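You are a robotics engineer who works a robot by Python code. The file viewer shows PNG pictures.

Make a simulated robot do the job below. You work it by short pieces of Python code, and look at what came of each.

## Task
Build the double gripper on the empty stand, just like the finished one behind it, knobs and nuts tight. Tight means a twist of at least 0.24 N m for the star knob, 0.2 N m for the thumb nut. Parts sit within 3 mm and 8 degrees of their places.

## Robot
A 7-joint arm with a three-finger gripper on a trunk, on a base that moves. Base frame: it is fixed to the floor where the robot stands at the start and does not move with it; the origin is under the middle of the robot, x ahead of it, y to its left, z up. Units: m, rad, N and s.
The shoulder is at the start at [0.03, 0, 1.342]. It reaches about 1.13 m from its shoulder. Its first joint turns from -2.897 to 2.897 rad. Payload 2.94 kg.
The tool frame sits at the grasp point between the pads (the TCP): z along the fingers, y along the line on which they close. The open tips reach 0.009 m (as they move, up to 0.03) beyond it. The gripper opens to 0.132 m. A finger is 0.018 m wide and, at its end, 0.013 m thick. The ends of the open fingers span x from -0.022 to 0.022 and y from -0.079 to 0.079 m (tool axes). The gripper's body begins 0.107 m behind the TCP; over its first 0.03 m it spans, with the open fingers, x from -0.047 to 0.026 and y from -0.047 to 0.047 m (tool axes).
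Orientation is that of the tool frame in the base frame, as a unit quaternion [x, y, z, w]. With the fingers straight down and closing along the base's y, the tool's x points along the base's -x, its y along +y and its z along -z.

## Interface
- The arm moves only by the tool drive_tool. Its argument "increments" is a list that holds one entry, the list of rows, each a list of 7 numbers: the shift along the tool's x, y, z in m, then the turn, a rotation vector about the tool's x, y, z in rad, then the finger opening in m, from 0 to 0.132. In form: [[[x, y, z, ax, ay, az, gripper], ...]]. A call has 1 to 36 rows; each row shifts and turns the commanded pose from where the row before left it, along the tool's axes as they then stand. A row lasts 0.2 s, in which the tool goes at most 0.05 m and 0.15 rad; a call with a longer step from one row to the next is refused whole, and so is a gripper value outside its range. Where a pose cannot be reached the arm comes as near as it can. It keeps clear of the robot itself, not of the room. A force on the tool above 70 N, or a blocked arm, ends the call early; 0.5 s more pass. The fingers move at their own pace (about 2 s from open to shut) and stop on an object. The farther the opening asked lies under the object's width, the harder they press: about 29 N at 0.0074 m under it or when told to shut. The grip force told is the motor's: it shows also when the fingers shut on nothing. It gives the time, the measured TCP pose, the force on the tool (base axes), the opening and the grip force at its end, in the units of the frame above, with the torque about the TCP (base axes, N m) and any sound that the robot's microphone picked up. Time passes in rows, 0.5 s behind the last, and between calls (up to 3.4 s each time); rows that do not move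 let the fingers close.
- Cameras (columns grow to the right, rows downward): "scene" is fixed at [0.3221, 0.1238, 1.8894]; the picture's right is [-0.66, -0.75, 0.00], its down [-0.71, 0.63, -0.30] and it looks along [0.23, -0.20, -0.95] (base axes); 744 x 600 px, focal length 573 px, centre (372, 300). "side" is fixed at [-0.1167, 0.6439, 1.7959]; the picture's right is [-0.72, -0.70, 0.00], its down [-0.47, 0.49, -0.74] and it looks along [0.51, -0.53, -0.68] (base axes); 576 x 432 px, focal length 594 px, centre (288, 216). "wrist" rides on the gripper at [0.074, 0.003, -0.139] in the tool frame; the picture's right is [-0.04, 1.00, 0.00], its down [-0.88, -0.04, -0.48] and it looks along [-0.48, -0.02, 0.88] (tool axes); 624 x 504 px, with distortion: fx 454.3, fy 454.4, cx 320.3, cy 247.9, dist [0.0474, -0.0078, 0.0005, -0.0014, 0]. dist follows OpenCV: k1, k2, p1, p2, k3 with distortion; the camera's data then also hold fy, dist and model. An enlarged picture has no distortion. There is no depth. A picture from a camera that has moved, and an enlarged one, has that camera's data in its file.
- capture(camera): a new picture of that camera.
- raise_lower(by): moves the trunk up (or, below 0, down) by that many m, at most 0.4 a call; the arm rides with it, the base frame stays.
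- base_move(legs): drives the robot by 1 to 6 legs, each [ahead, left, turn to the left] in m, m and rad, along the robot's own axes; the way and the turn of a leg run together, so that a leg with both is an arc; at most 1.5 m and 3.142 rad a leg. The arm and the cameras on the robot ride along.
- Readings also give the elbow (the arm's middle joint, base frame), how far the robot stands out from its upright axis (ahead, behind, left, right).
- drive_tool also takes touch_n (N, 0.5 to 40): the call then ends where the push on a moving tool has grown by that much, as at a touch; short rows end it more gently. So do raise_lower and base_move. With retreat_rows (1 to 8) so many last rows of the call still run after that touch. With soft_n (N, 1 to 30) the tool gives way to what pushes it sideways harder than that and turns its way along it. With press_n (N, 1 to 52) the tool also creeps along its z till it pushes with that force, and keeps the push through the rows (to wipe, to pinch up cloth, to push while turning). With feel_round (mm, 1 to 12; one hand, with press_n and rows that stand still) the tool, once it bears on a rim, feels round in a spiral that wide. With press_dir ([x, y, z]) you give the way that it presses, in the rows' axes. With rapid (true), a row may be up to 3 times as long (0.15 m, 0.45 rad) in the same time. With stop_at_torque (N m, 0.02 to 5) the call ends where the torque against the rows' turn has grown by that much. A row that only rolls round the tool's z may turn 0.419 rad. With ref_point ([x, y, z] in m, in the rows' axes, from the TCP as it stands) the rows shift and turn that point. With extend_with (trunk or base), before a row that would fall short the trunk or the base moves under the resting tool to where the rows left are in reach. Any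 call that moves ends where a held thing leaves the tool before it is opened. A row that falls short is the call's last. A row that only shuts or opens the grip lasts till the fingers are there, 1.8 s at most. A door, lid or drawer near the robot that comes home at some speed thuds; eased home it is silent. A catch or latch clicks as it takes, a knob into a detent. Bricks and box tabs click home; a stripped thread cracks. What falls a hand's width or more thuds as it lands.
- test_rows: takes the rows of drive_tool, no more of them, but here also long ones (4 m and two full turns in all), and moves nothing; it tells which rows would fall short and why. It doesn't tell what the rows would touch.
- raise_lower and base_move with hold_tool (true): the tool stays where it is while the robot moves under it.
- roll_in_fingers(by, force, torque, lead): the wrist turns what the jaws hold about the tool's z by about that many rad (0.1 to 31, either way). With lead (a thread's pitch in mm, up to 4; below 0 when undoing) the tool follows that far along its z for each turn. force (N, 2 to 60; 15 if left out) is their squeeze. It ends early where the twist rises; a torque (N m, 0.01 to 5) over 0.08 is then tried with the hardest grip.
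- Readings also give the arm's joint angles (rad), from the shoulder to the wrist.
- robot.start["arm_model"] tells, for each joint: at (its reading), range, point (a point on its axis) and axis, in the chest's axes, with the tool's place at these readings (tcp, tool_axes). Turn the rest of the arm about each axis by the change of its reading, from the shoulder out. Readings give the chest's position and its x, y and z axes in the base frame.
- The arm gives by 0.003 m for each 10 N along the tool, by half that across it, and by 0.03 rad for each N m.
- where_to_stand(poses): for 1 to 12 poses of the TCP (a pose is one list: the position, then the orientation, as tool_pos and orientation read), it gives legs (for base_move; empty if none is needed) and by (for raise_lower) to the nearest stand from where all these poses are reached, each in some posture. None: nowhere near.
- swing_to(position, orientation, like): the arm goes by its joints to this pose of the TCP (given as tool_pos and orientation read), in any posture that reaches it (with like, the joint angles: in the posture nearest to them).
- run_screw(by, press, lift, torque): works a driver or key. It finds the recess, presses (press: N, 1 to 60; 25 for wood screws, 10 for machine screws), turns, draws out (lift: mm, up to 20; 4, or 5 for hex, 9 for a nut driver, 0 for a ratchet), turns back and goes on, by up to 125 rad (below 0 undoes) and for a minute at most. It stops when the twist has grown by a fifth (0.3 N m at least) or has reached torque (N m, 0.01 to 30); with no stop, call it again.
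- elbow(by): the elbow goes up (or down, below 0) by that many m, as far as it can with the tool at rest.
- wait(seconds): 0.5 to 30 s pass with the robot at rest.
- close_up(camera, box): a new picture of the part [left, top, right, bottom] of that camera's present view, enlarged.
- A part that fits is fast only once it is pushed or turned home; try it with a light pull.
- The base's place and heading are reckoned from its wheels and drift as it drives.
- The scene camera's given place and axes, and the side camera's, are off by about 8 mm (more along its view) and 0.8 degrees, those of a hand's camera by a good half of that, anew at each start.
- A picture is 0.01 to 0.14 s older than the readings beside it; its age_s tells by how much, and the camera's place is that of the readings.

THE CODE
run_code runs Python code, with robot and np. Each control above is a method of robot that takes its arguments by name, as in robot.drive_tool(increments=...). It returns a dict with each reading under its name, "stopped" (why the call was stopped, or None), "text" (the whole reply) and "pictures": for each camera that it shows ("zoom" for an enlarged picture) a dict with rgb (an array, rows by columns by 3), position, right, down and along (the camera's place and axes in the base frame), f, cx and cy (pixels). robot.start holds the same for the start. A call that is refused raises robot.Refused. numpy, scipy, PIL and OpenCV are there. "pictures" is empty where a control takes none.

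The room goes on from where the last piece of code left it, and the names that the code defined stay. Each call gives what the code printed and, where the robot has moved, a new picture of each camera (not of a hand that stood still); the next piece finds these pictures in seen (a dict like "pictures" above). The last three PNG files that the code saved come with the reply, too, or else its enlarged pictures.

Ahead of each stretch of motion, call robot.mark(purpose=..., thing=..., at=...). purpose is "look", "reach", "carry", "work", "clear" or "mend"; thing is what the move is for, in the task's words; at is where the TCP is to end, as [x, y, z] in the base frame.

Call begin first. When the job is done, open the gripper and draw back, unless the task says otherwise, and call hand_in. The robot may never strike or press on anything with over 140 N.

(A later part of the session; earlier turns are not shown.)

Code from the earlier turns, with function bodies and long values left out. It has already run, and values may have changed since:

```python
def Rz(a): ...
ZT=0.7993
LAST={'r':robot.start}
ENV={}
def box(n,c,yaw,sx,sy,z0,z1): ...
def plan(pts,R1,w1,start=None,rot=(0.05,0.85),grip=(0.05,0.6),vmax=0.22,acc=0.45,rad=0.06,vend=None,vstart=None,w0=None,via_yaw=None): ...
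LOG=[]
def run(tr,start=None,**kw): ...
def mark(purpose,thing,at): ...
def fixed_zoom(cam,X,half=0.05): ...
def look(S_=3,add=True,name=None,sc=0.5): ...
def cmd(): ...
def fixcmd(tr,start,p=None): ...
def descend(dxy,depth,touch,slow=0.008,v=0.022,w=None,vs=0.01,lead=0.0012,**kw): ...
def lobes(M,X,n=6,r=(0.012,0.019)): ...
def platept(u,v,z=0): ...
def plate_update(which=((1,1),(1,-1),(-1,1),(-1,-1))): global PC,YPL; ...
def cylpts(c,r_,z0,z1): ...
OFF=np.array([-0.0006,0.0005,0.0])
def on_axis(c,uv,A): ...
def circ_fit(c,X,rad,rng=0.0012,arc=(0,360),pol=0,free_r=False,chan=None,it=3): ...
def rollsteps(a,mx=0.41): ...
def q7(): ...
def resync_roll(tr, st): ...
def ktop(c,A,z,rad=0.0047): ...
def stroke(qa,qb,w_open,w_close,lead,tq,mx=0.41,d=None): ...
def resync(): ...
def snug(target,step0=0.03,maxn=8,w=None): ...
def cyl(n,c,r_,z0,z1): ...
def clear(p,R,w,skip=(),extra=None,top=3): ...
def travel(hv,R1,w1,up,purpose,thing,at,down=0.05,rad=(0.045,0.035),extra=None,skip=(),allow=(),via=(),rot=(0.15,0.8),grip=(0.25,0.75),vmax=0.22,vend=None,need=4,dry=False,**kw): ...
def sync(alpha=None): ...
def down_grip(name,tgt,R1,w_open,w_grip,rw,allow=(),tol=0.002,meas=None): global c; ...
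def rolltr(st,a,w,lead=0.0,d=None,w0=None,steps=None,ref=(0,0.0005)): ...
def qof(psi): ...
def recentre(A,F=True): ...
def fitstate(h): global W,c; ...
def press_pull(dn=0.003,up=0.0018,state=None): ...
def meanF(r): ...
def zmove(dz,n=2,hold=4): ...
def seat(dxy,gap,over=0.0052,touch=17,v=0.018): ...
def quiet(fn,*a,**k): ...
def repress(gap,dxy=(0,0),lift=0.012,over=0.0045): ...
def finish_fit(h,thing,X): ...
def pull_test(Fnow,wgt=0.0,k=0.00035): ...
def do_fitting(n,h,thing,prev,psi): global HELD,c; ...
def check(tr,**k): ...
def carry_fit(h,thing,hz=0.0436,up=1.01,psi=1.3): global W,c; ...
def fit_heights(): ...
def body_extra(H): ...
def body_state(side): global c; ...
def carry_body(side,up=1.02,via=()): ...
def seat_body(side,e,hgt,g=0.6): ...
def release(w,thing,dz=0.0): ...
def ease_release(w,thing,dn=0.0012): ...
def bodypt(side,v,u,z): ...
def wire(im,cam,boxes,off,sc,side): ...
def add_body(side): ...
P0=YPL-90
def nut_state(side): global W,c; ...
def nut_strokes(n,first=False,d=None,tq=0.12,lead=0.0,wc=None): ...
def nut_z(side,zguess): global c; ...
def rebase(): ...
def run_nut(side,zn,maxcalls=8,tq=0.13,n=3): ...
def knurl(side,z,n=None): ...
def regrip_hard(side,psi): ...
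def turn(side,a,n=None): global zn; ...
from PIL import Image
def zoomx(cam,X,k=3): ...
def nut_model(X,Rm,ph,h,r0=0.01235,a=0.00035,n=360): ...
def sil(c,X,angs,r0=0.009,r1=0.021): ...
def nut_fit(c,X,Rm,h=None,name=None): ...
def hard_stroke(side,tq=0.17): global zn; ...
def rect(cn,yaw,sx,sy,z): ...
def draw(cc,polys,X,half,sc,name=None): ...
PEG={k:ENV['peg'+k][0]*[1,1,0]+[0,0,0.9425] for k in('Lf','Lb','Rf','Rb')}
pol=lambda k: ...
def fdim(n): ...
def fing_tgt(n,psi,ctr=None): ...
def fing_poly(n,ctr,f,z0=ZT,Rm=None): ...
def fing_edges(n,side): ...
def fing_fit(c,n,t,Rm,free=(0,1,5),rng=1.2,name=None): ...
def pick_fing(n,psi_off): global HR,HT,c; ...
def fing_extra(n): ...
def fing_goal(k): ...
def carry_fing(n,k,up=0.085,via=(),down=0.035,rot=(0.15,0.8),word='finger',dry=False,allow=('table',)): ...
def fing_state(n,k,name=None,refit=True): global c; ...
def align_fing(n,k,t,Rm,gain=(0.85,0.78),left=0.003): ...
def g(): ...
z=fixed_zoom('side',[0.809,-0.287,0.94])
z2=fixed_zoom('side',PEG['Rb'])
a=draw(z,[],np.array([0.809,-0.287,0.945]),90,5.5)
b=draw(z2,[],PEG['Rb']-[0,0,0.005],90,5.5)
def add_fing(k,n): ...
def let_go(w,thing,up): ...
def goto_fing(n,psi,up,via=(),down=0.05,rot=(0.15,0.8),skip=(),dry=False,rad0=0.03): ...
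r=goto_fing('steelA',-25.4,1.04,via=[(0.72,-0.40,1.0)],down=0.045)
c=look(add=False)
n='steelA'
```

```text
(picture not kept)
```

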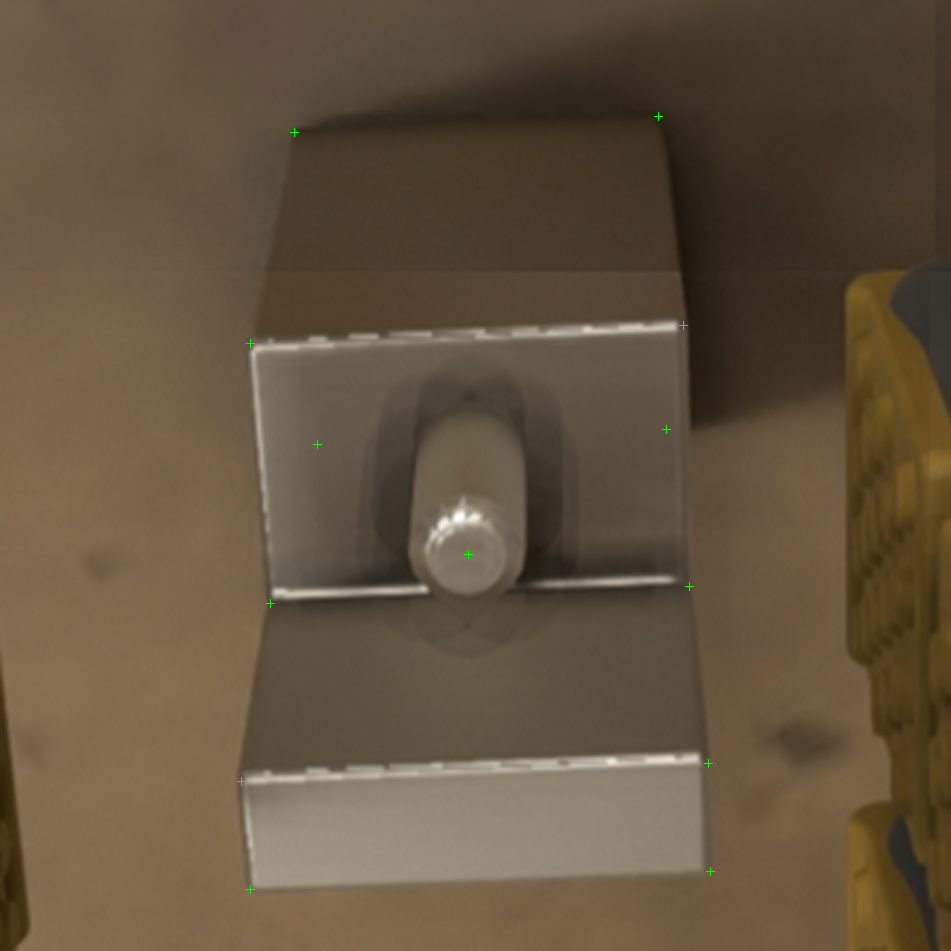

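```python
quiet(pick_fing,'steelA',180); print([l for l in LAST['out'].split('\n') if 'edgefit' in l or 'locate' in l])
```

```text
rows 6 clear [(6.0, 'steelA', 2), (23.6, 'table', 5), (38.6, 'sign', 3), (53.4, 'steelB', 2)]
t 573.9 F [0.3, -0.3, 0.0] T [-0.01, -0.01, 0.03] w 0.0367 gf 0.1 stop None
   seen in tool [ 0.0005 -0.0019  0.0541] moved [0.01 0.01 0.  ]
t 575.1 F [0.3, 0.3, 0.8] T [-0.01, 0.02, -0.01] w 0.0243 gf 29.0 stop None
   seen held [ 0.0002 -0.0002  0.0535] part x in tool [0.9998 0.0217 0.0016] z [ 0.0015  0.004  -1.    ]
['   edgefit [ 0.7643 -0.4807  0.7993] yaw 154.81 up [0. 0. 1.] inl 0.55', 'locate n 15 rms px 0.48 dt mm [ 0.68 -0.17  0.97] drot mrad [3.  0.7 0.9] sig [0.11 0.16 0.09 0.71 0.55 0.23]', '   edgefit [ 0.7643 -0.4807  0.7993] yaw 154.71 up [0. 0. 1.] inl 0.71', 'locate n 16 rms px 1.66 dt mm [0.78 0.11 0.68] drot mrad [1.8 0.5 0.7] sig [0.5  0.7  0.31 2.94 2.37 1.34]', '   edgefit [ 0.7653 -0.4794  0.7993] yaw 153.50 up [0. 0. 1.] inl 0.61']
at 575 s; pictures: scene, wrist, side, none.png, a.png
```

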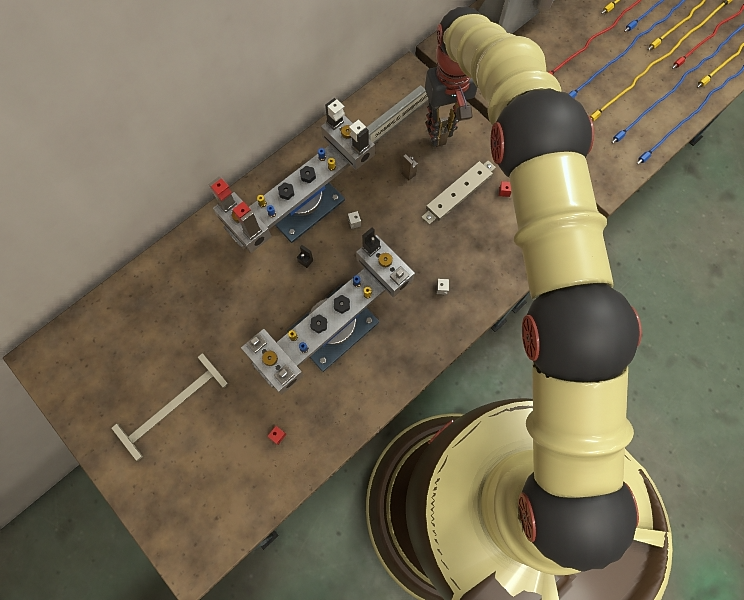

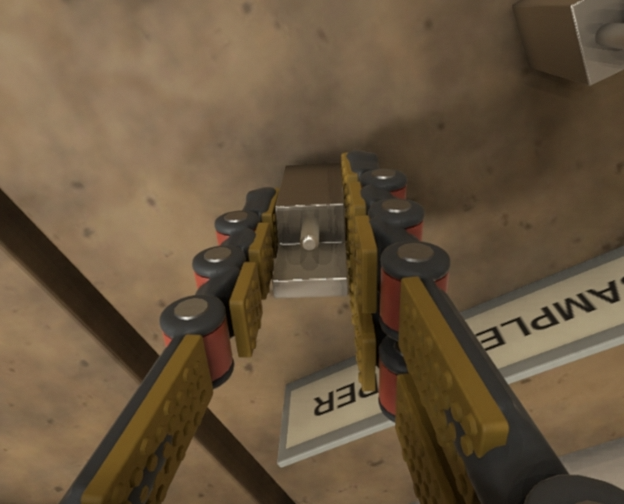

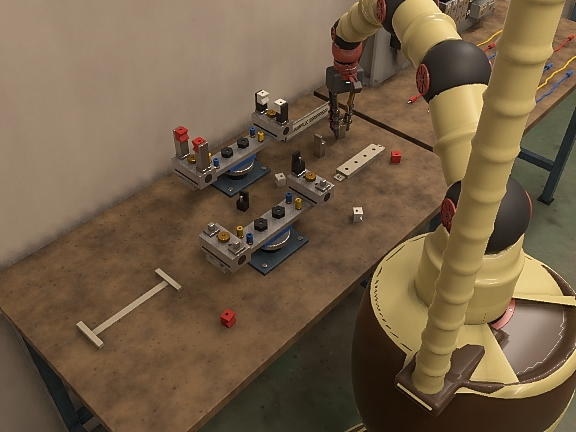

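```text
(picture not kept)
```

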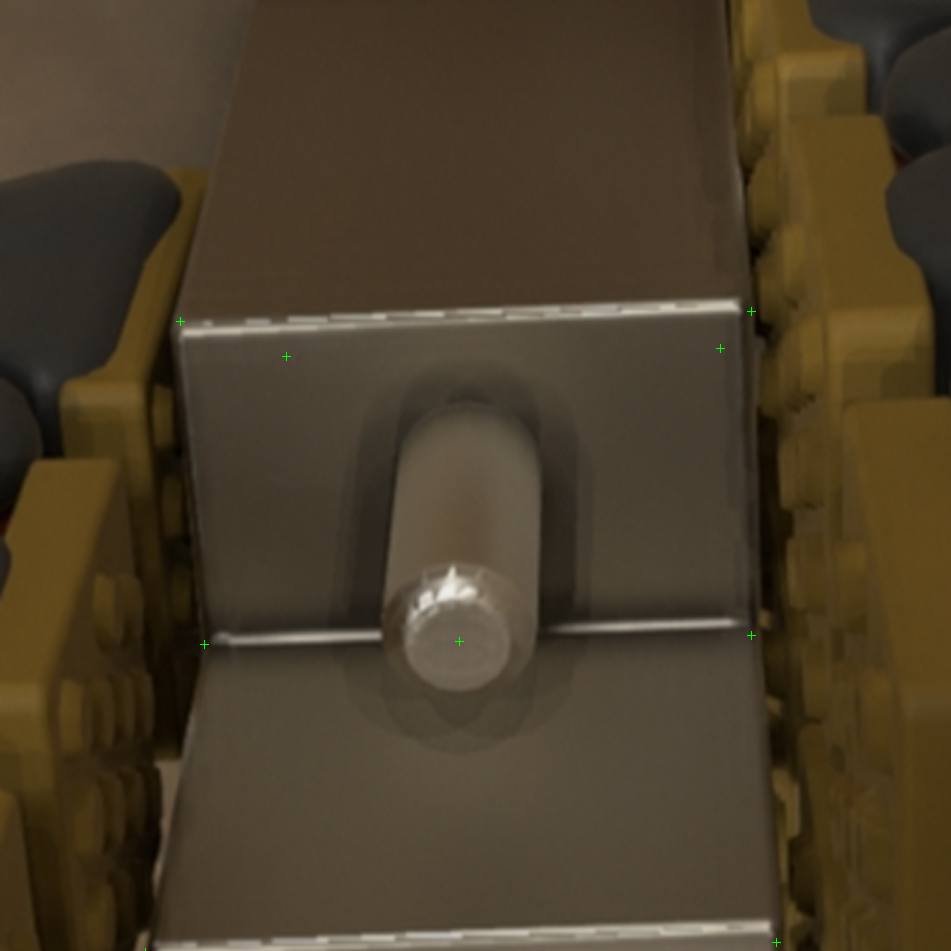

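```python
def square_HR():
    global HR
    z_=HR[:,2]*[1,0,1]; z_/=np.linalg.norm(z_); y_=np.array([0,np.sign(HR[1,1]),0.]); HR=np.c_[np.cross(y_,z_),y_,z_]
square_HR(); HT=np.array([0.0002,-0.0001,0.0538]); print(HR)
def g():
    carry_fing('steelA','Lb',up=0.13,via=[(0.715,-0.16,1.04)],down=0.03); return fing_state('steelA','Lb','a')
t,tf,Rm=quiet(g)
z=fixed_zoom('side',t); draw(z,[fing_poly('steelA',t,0,t[2],Rm)]+pol('Lb'),t,120,4,'b');
k='Lb'; draw(c,[rect(PEG[k],P0,0.0096,0.0116,0.9273),rect(PEG[k],P0,0.0237,0.0265,0.9273),fing_poly('steelA',t,0,t[2],Rm)],PEG[k]-[0.008,0,0.015],110,4.4,'c');
for v in(-0.01895,0.01895):
    Xh=bodypt('L',v,0,0); Xc,rd,ok=circ_fit(c,Xh,0.00468,rng=0.001,arc=(0,360) if v<0 else (-100,100)); print('hole',v,(Xc-Xh)*1000,rd,ok)
```

```text
[[ 1.      0.      0.0015]
 [ 0.     -1.      0.    ]
 [ 0.0015  0.     -1.    ]]
rows 21 clear [(8.0, 'pegLb', 20), (8.3, 'table', 0), (21.5, 'nutL', 20), (23.2, 'jawLb', 20), (31.2, 's_fR', 7)]
t 580.5 F [-0.1, -1.0, -2.2] T [-0.01, 0.01, 0.02] w 0.0243 gf 28.7 stop None
   seen rigid vs peg [-0.02 -1.11  6.78] bottom over jaw 21.98 rot [-0.08 -0.04 -0.28] | image shift [-0.31  0.32]
hole -0.01895 [ 0.2476 -0.3684  0.    ] 0.00468 0.8444444444444444
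hole 0.01895 [ 0.2371 -0.4661  0.    ] 0.00468 1.0
at 581 s; pictures: scene, wrist, side, a.png, b.png, c.png
```

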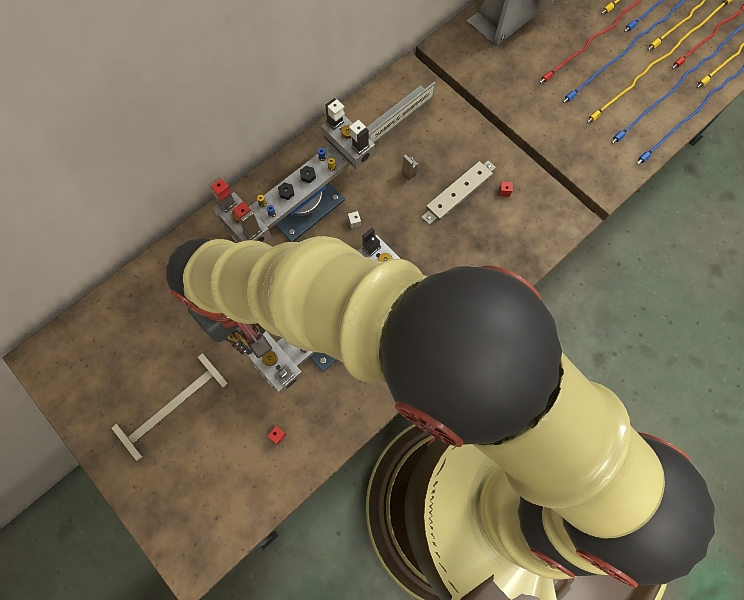

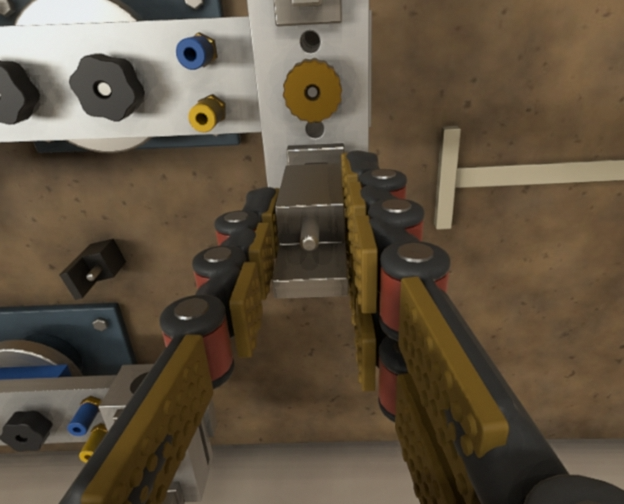

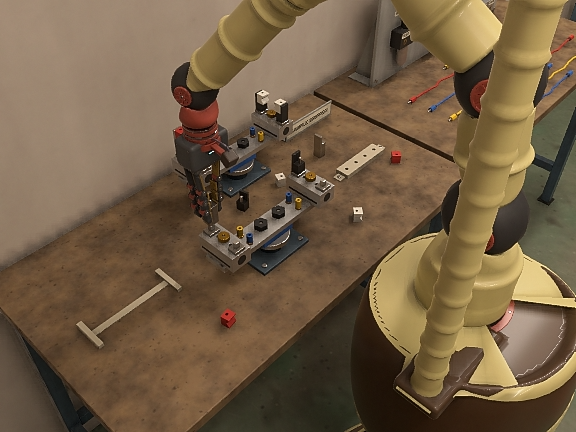

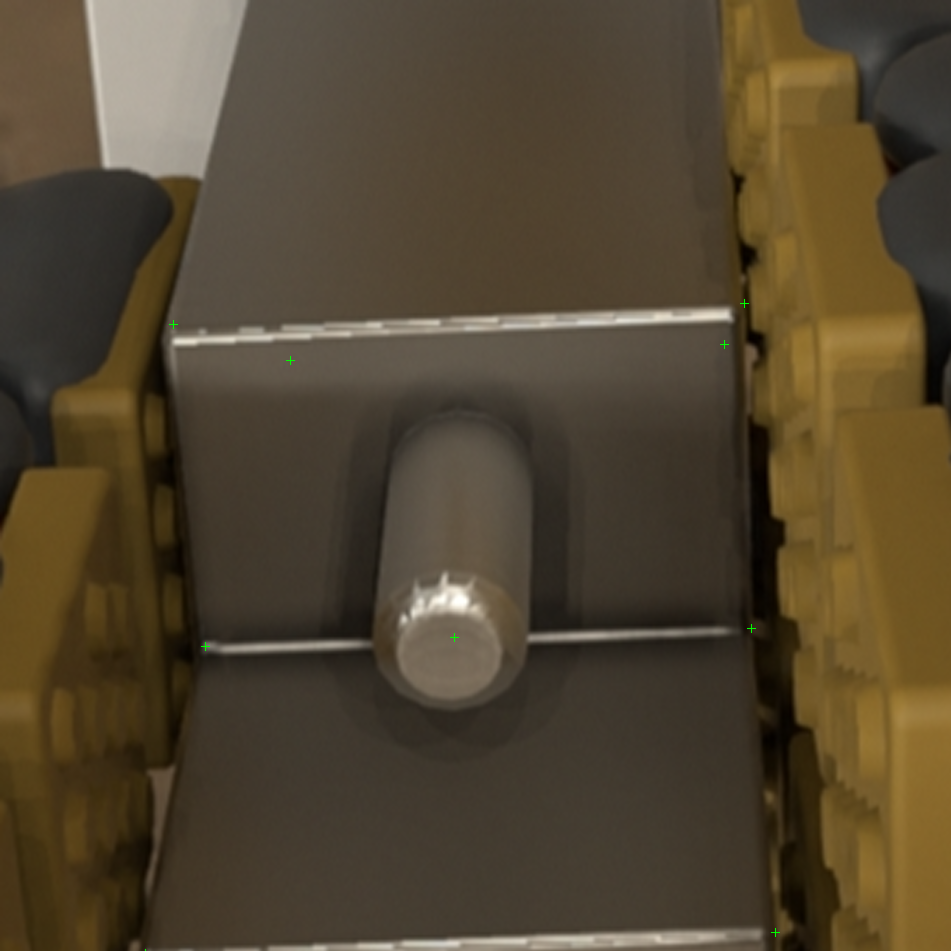

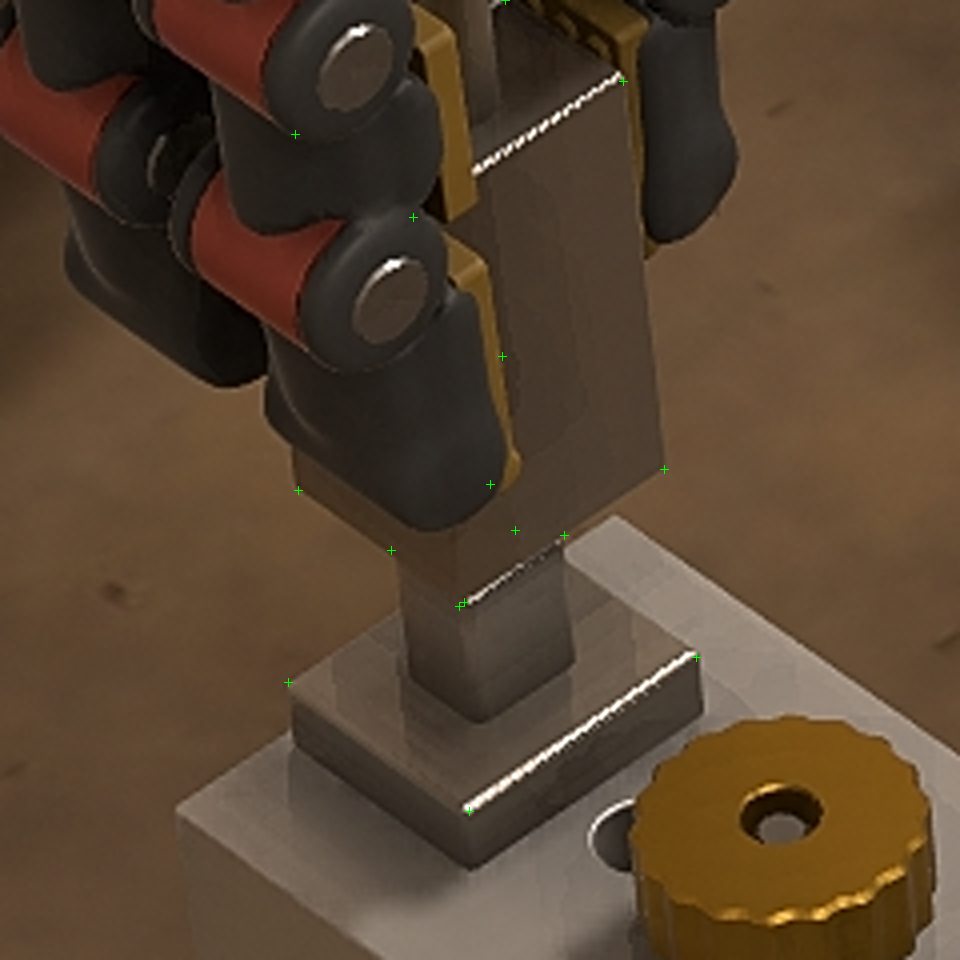

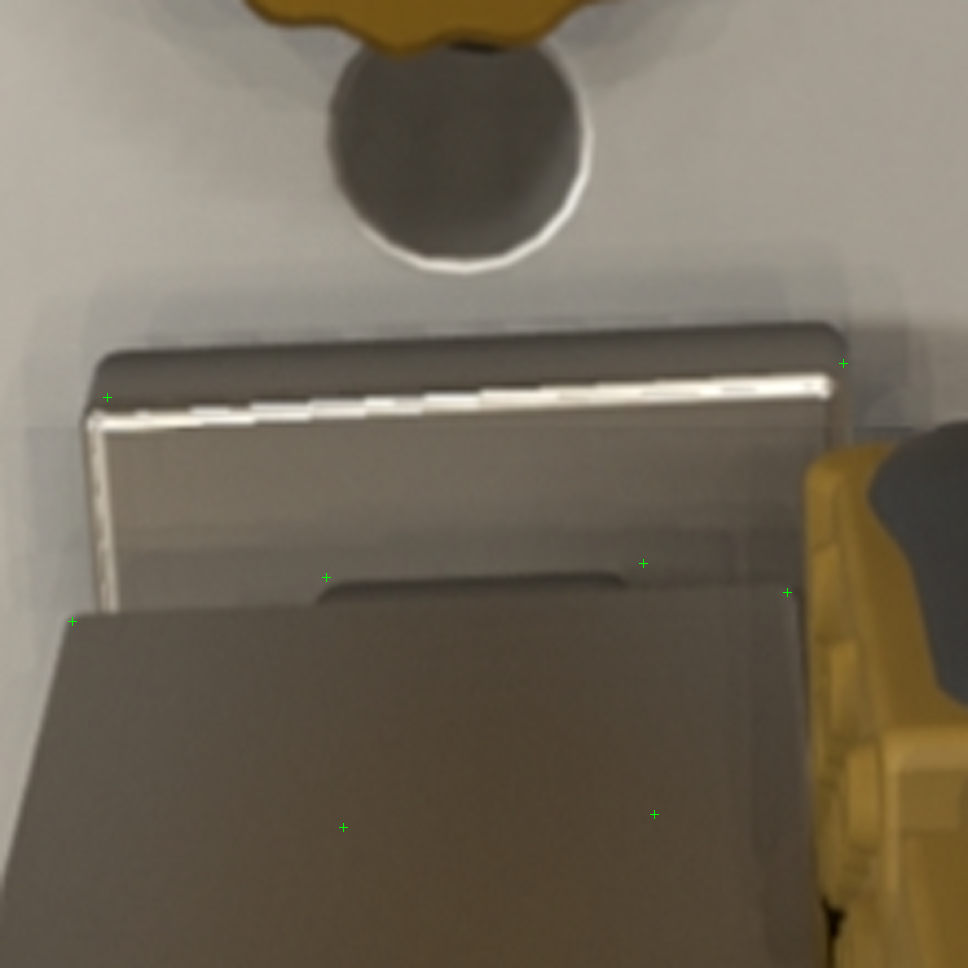

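```python
for k in('Lb','Lf'): PEG[k]=PEG[k]+[0.00025,-0.0004,0]
def set_fing(n,k,dxy,gap,touch=8):
    r=descend(dxy,gap+0.0032,touch,slow=0.006,v=0.022,lead=0.002)
    if r['stopped']: fixcmd(*LAST['tr'])
    return fing_state(n,k)
t,tf,Rm=quiet(set_fing,'steelA','Lb',(0.0004,0.0003),0.022); print(LAST['r']['stopped'])
```

```text
t 582.4 F [-0.8, -0.8, -1.9] T [0.01, 0.01, -0.02] w 0.0243 gf 28.4 stop stopped in row 7: the force on the tool change
   seen rigid vs peg [ 0.56  0.24 -2.59] bottom over jaw 12.61 rot [-0.19  0.12 -0.29] | image shift [-0.27  0.31]
stopped in row 7: the force on the tool changed by as much as was asked; the commanded pose now lies on the row's line, as far along as the tool got
at 582 s; pictures: scene, wrist, side, none.png
```

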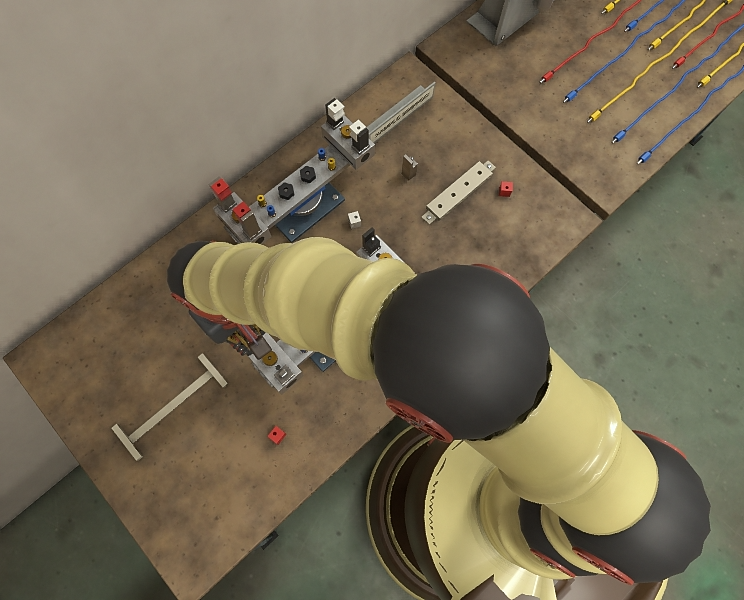

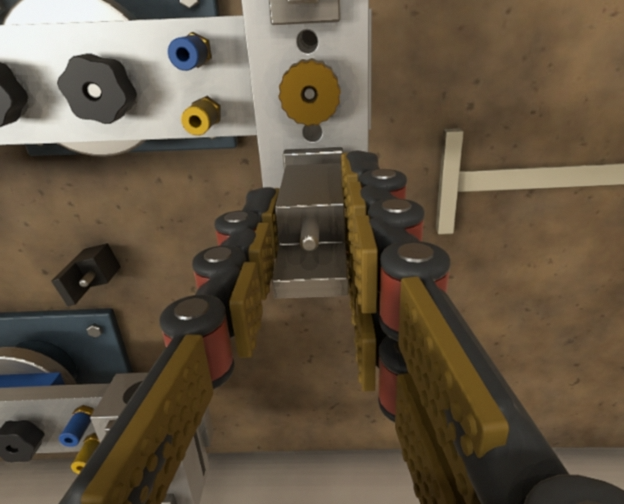

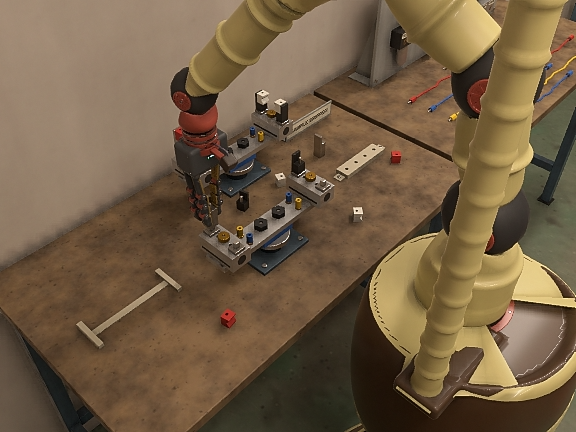

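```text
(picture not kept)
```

```python
t,tf,Rm=quiet(set_fing,'steelA','Lb',(0,0),0.0128,10); print(LAST['r']['stopped'])
```

```text
t 583.6 F [-0.6, -0.9, -2.4] T [-0.1, 0.06, 0.01] w 0.0243 gf 28.9 stop stopped in row 3: the force on the tool changed
   seen rigid vs peg [ 0.58  0.22 -3.56] bottom over jaw 11.64 rot [-0.23  0.2  -0.28] | image shift [-0.31  0.31]
stopped in row 3: the force on the tool changed by as much as was asked; the commanded pose now lies on the row's line, as far along as the tool got
at 584 s; pictures: scene, wrist, side, none.png
```

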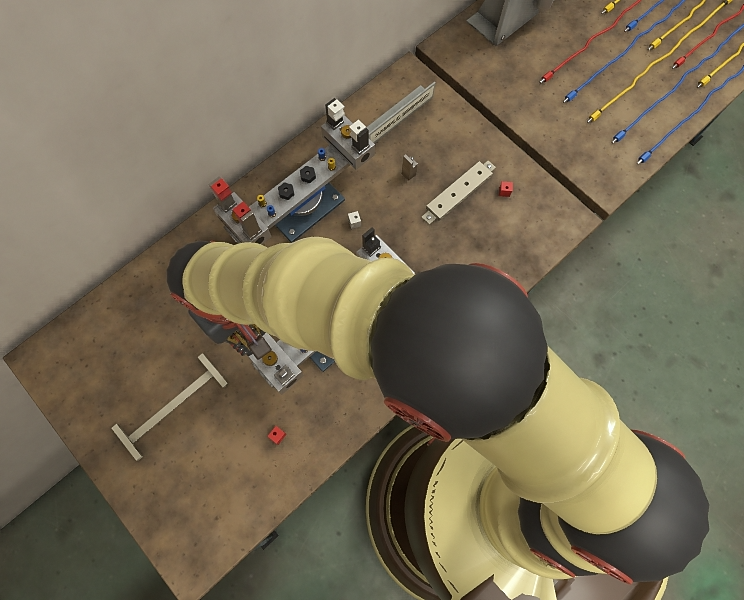

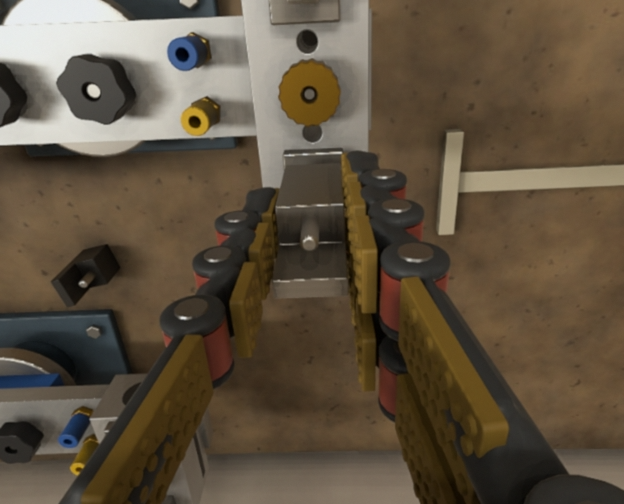

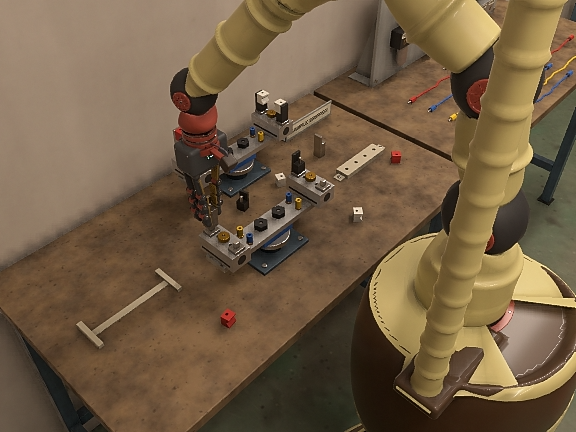

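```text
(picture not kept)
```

```python
z=fixed_zoom('side',t); draw(z,[fing_poly('steelA',t,0,t[2],Rm)]+pol('Lb'),t,90,5,'b');
k='Lb'; draw(c,[rect(PEG[k],P0,0.0237,0.0265,0.9273),fing_poly('steelA',t,0,t[2],Rm)],PEG[k]-[0.008,0,0.015],110,4.4,'c');
print(LOG[-2]);print(LOG[-1])
```

```text
t: 582.4
tool_pos: [0.6278, 0.1118, 0.9919]
orientation: [-0.008, 1.0, 0.0, 0.0]
wrist_force: [-0.8, -0.8, -1.9]
wrist_torque: [0.01, 0.01, -0.02]
gripper_width: 0.0243
gripper_force: 28.4
joint angles: [-0.302, 0.148, 0.588, 1.693, -0.002, 0.71, 0.284]
elbow: [0.3367, 0.021, 1.5467]
joints allow a turn about the tool's z of: [2.618, -3.142]
trunk travel left (down, up): [-0.254, 0.286]
robot x, y, heading: [0.1023, -0.0396, -0.004]
stands out: [0.589, 0.299, 0.274, 0.27]
chest position: [0.1049, -0.0375, 1.1888]
chest axes: [[1.0, -0.0027, -0.0039], [0.0027, 1.0, -0.0019], [0.0039, 0.0019, 1.0]]
stopped in row 7: the force on the tool changed by as much as was asked; the commanded pose now lies on the row's line, as far along as the tool got
t: 583.6
tool_pos: [0.6288, 0.1134, 0.991]
orientation: [-0.009, 1.0, -0.001, -0.002]
wrist_force: [-0.6, -0.9, -2.4]
wrist_torque: [-0.1, 0.06, 0.01]
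gripper_width: 0.0243
gripper_force: 28.9
joint angles: [-0.302, 0.15, 0.588, 1.691, -0.003, 0.712, 0.284]
elbow: [0.3367, 0.021, 1.5467]
joints allow a turn about the tool's z of: [2.618, -3.142]
trunk travel left (down, up): [-0.254, 0.286]
robot x, y, heading: [0.1023, -0.0396, -0.004]
stands out: [0.59, 0.299, 0.274, 0.27]
chest position: [0.1052, -0.0376, 1.1887]
chest axes: [[1.0, -0.0027, -0.0041], [0.0027, 1.0, -0.0019], [0.0041, 0.0019, 1.0]]
stopped in row 3: the force on the tool changed by as much as was asked; the commanded pose now lies on the row's line, as far along as the tool got
at 584 s; pictures: b.png, c.png
```

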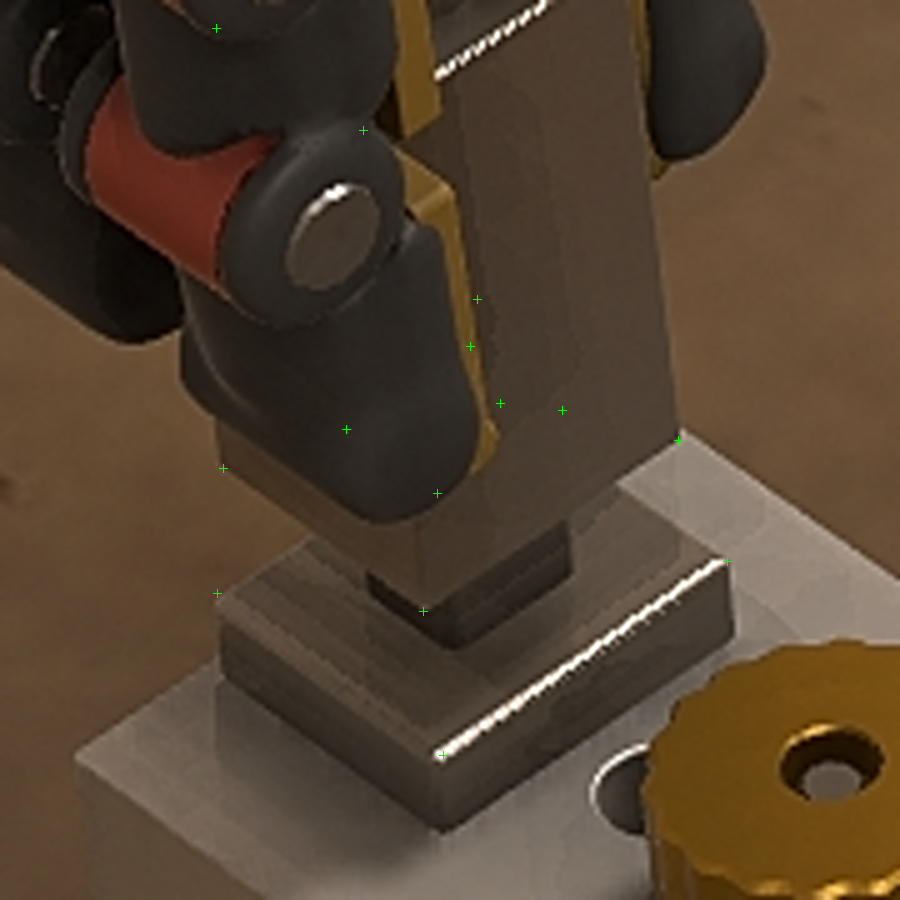

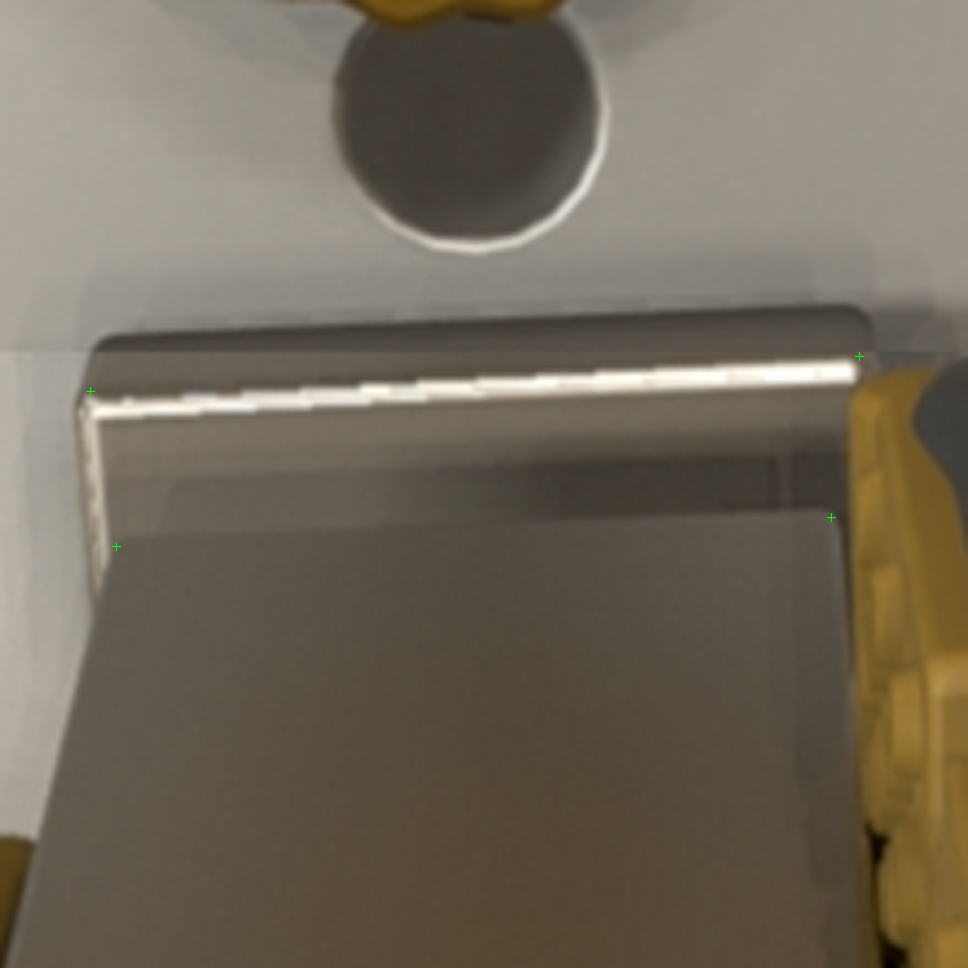

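```python
t,tf,Rm=quiet(set_fing,'steelA','Lb',(-0.0005,-0.0005),0.0113,22); print(LAST['r']['stopped'])
```

```text
t 585.2 F [-0.2, 0.8, 0.9] T [0.14, 0.01, 0.03] w 0.0243 gf 29.0 stop None
   seen rigid vs peg [  0.6   -0.07 -15.72] bottom over jaw -0.52 rot [-0.03 -0.05 -0.26] | image shift [0.45 0.1 ]
None
at 585 s; pictures: scene, wrist, side, none.png
```

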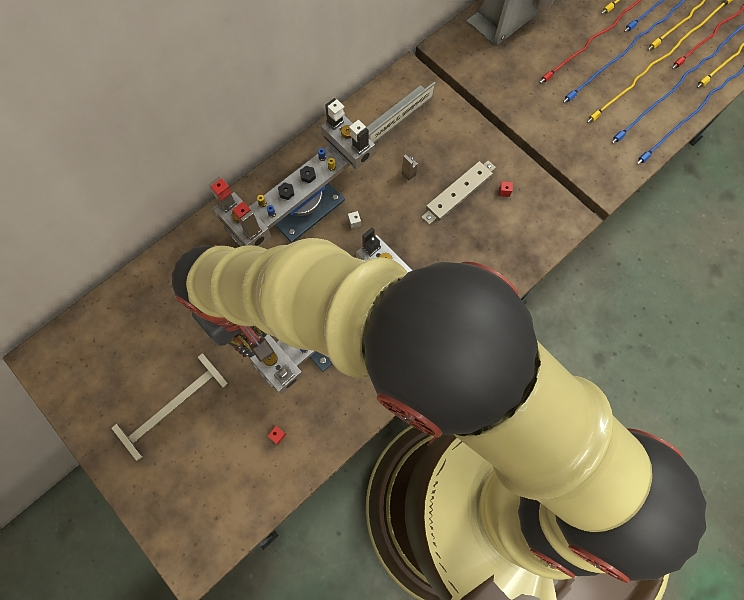

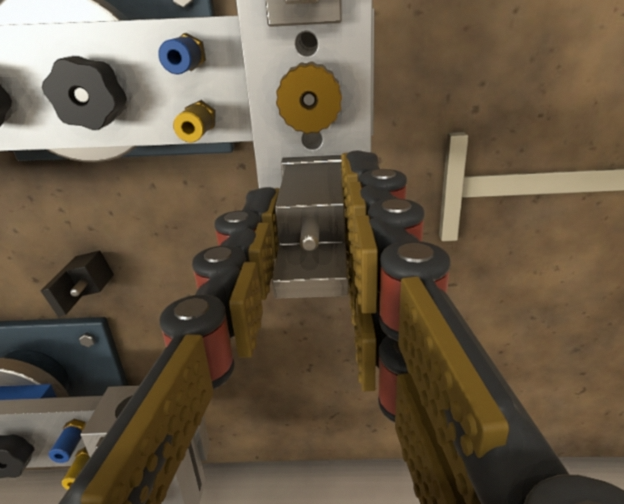

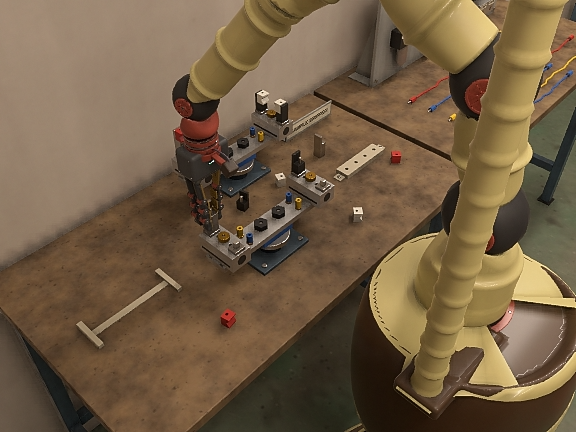

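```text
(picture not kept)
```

```python
add_fing('Lb','steel')
box('s_bL',[0.8407,-0.0148],1.2,0.103,0.052,0.879,0.919); box('s_jL',[0.8407,-0.0148],1.2,0.100,0.027,0.919,0.937)
tg,R1=fing_tgt('blackA',103.4); print([clear(tg+[0,0,dz],R1,0.038,skip=('blackA','table'),top=3) for dz in(0,0.025,0.05)])
quiet(let_go,0.036,'steel finger',0.0008)
c=look(add=False); sync()
r=goto_fing('blackA',103.4,1.058,via=[(0.715,-0.06,1.04)],down=0.05,rot=(0.14,0.68),rad0=0.025)
c=look(add=False); n='blackA'; Rf,tf=fing_fit(c,n,np.array([*ENV[n][0][:2],ZT]),ENV[n][1],name='a')
```

```text
[[(15.7, 's_stand'), (19.5, 's_fL'), (19.7, 's_jL')], [(19.5, 's_fL'), (20.6, 's_bL'), (26.1, 's_stand')], [(19.5, 's_fL'), (20.6, 's_bL'), (30.9, 's_jL')]]
t 586.3 F [1.1, -0.4, -0.9] T [0.01, 0.0, 0.0] w 0.0364 gf 0.0 stop None
locate n 69 rms px 0.36 dt mm [ 0.75 -0.22 -0.41] drot mrad [-1.5  0.1  0.5] sig [0.05 0.06 0.04 0.14 0.14 0.07]
   cam tcp [0.6263 0.1096 0.9801] yaw 1.31 z [-0.002   0.0006 -1.    ] read-cam mm [ 1.  -1.   0.5]
   sync [ 0.3 -0.3  1.3] [ 0.7  0.5 -0.1]
rows 21 clear [(4.7, 'fingLb', 2), (12.4, 'blackA', 20), (19.3, 's_fL', 19), (19.6, 'pegLb', 0), (19.6, 's_bL', 19)]
t 591.6 p [ 0.7407 -0.0699  0.8887] yaw 103.40 zaxis [ 0.0037  0.0047 -1.    ] F [0.1, 0.4, -1.2] T [0.0, -0.01, 0.05] w 0.0396 gf 0.2 stop None
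    ["joints allow a turn about the tool's z of: [4.712, -1.047]"]
   map p [ 0.7391 -0.0727  0.8903] yaw 103.39 err mm [1.2 1.8 1.7] rot err mrad [ 5.1 -3.8 -0.2] q [0.047, 0.475, 0.585, 1.422, 0.005, 0.651, -1.859] chest z 1.1892
locate n 36 rms px 0.40 dt mm [ 0.02 -1.48 -0.31] drot mrad [ 1.   1.  -0.3] sig [0.1  0.06 0.08 0.25 0.4  0.12]
   cam tcp [ 0.7382 -0.0729  0.8897] yaw 103.45 z [ 0.0027  0.002  -1.    ] read-cam mm [0.8 0.2 0.5]
   edgefit [ 0.7374 -0.0742  0.7993] yaw 103.16 up [0. 0. 1.] inl 0.75
at 592 s; pictures: scene, wrist, side, none.png, a.png
```

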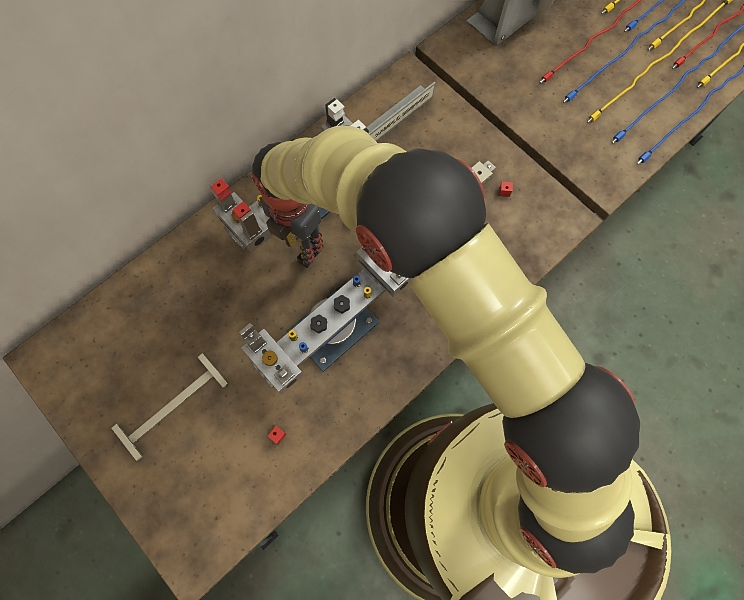

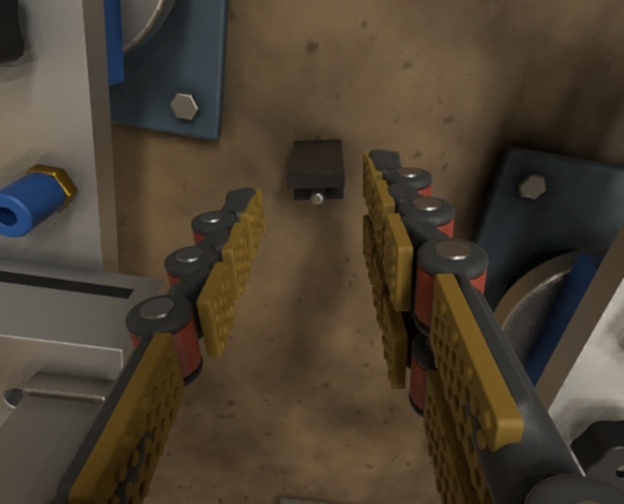

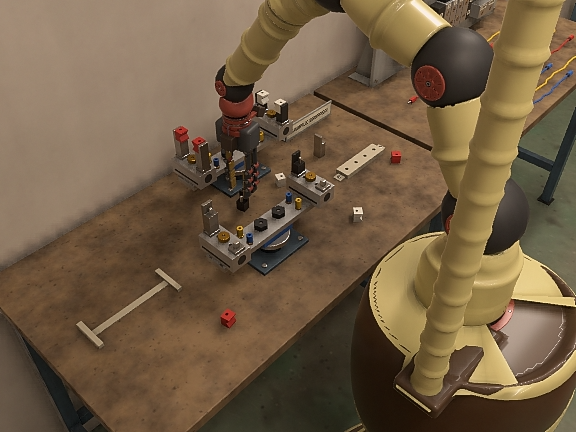

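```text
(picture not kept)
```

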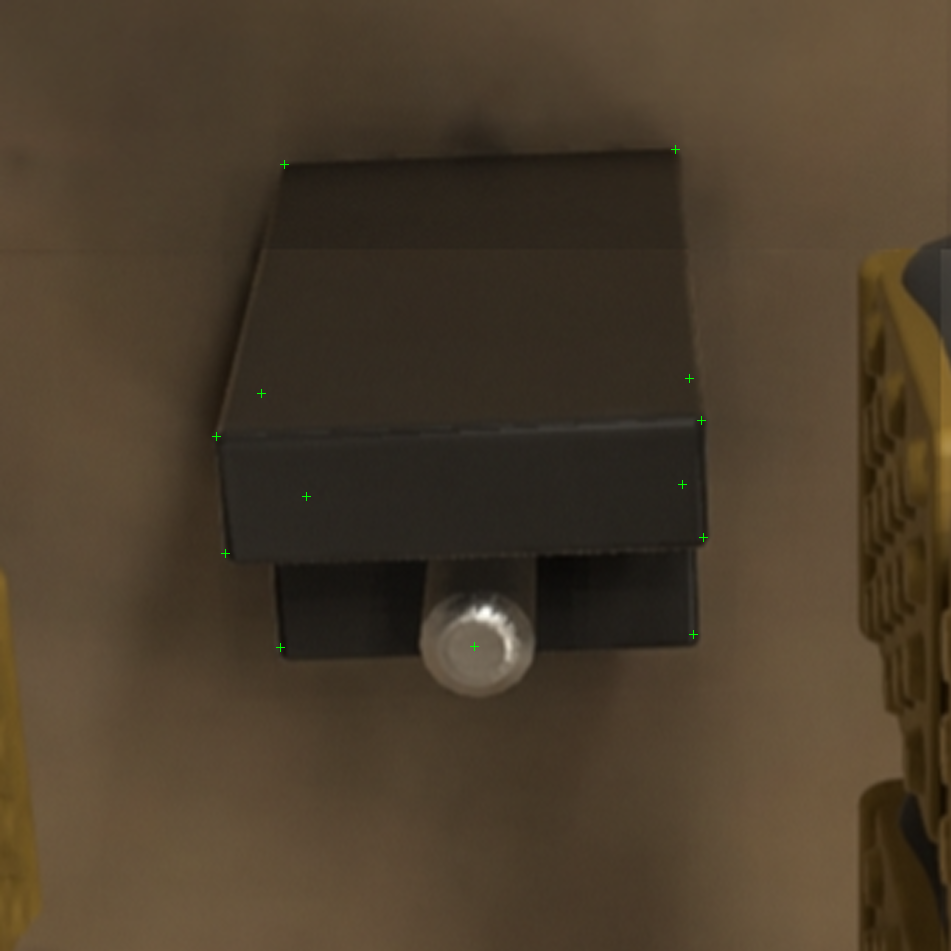

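```python
def fing_edges(n,side):
    H,Hb,Hp=fdim(n); w=0.0118; a,b,d=-.0107,-.0043,.0107
    E=[((a,w,H),(a,-w,H)),((a,w,H),(b,w,H)),((a,-w,H),(b,-w,H))]
    if side=='pin': E+=[((d,w,0),(d,-w,0)),((b,w,Hb),(d,w,Hb)),((b,-w,Hb),(d,-w,Hb)),((b,w,Hb),(b,w,H)),((b,-w,Hb),(b,-w,H))]
    else: E=E[1:]+[((a,w,0),(a,-w,0)),((b,w,H),(b,-w,H)),((a,w,0),(a,w,H)),((a,-w,0),(a,-w,H))]
    return E
def fing_poly(n,ctr,f,z0=ZT,Rm=None):
    H,Hb,Hp=fdim(n); Rm=Rz(np.radians(f)) if Rm is None else Rm; o=np.array([ctr[0],ctr[1],z0]); w=0.0118; a,b,d=-.0107,-.0043,.0107
    P=np.array([[a,w,H],[a,-w,H],[b,w,H],[b,-w,H],[d,w,Hb],[d,-w,Hb],[b,w,Hb],[b,-w,Hb],[.0037,0,Hp],[d,w,0],[d,-w,0],[a,w,0],[a,-w,0]])
    return o+P@Rm.T
quiet(pick_fing,'blackA',0); print([l for l in LAST['out'].split('\n') if 'edgefit' in l or 'locate' in l])
```

```text
rows 6 clear [(6.2, 'blackA', 2), (10.6, 'table', 5), (16.6, 's_stand', 4), (19.1, 's_fL', 0), (19.5, 's_bL', 0)]
t 593.2 F [0.4, 0.3, -0.5] T [-0.02, -0.02, 0.0] w 0.0355 gf 0.0 stop None
   seen in tool [-0.0003  0.0004  0.0411] moved [0.13 0.08 0.  ]
t 594.1 F [0.8, 0.2, -0.3] T [-0.02, 0.0, -0.01] w 0.0242 gf 29.0 stop None
   seen held [ 0.0004 -0.0001  0.041 ] part x in tool [-0.9999 -0.0166  0.0002] z [-0.0002  0.0012 -1.    ]
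['   edgefit [ 0.7373 -0.074   0.7993] yaw 103.55 up [0. 0. 1.] inl 0.75', 'locate n 22 rms px 0.56 dt mm [ 0.58 -0.45 -0.28] drot mrad [2.  0.9 1.2] sig [0.19 0.12 0.18 0.76 0.96 0.22]', '   edgefit [ 0.7374 -0.0739  0.7993] yaw 103.18 up [0. 0. 1.] inl 0.57', 'locate n 22 rms px 0.57 dt mm [-0.97  0.9  -1.02] drot mrad [-0.9  1.6  1. ] sig [0.19 0.12 0.15 0.69 0.84 0.28]', '   edgefit [ 0.7377 -0.0738  0.7993] yaw 102.51 up [0. 0. 1.] inl 0.47']
at 594 s; pictures: scene, wrist, side, none.png, a.png
```

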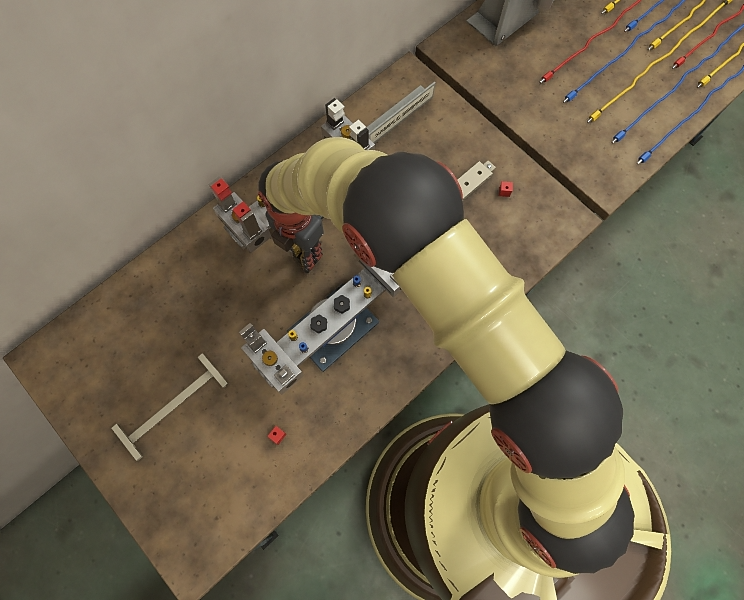

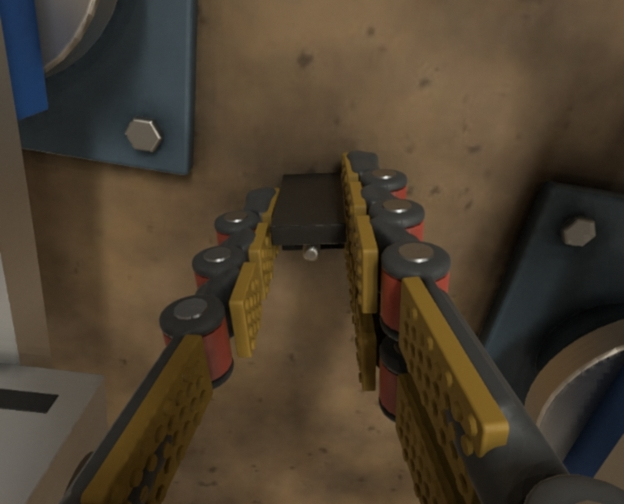

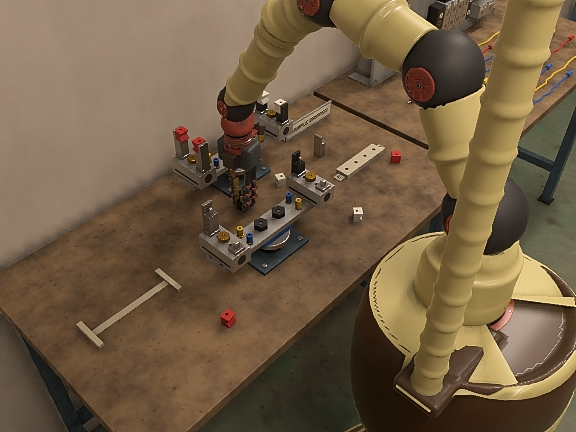

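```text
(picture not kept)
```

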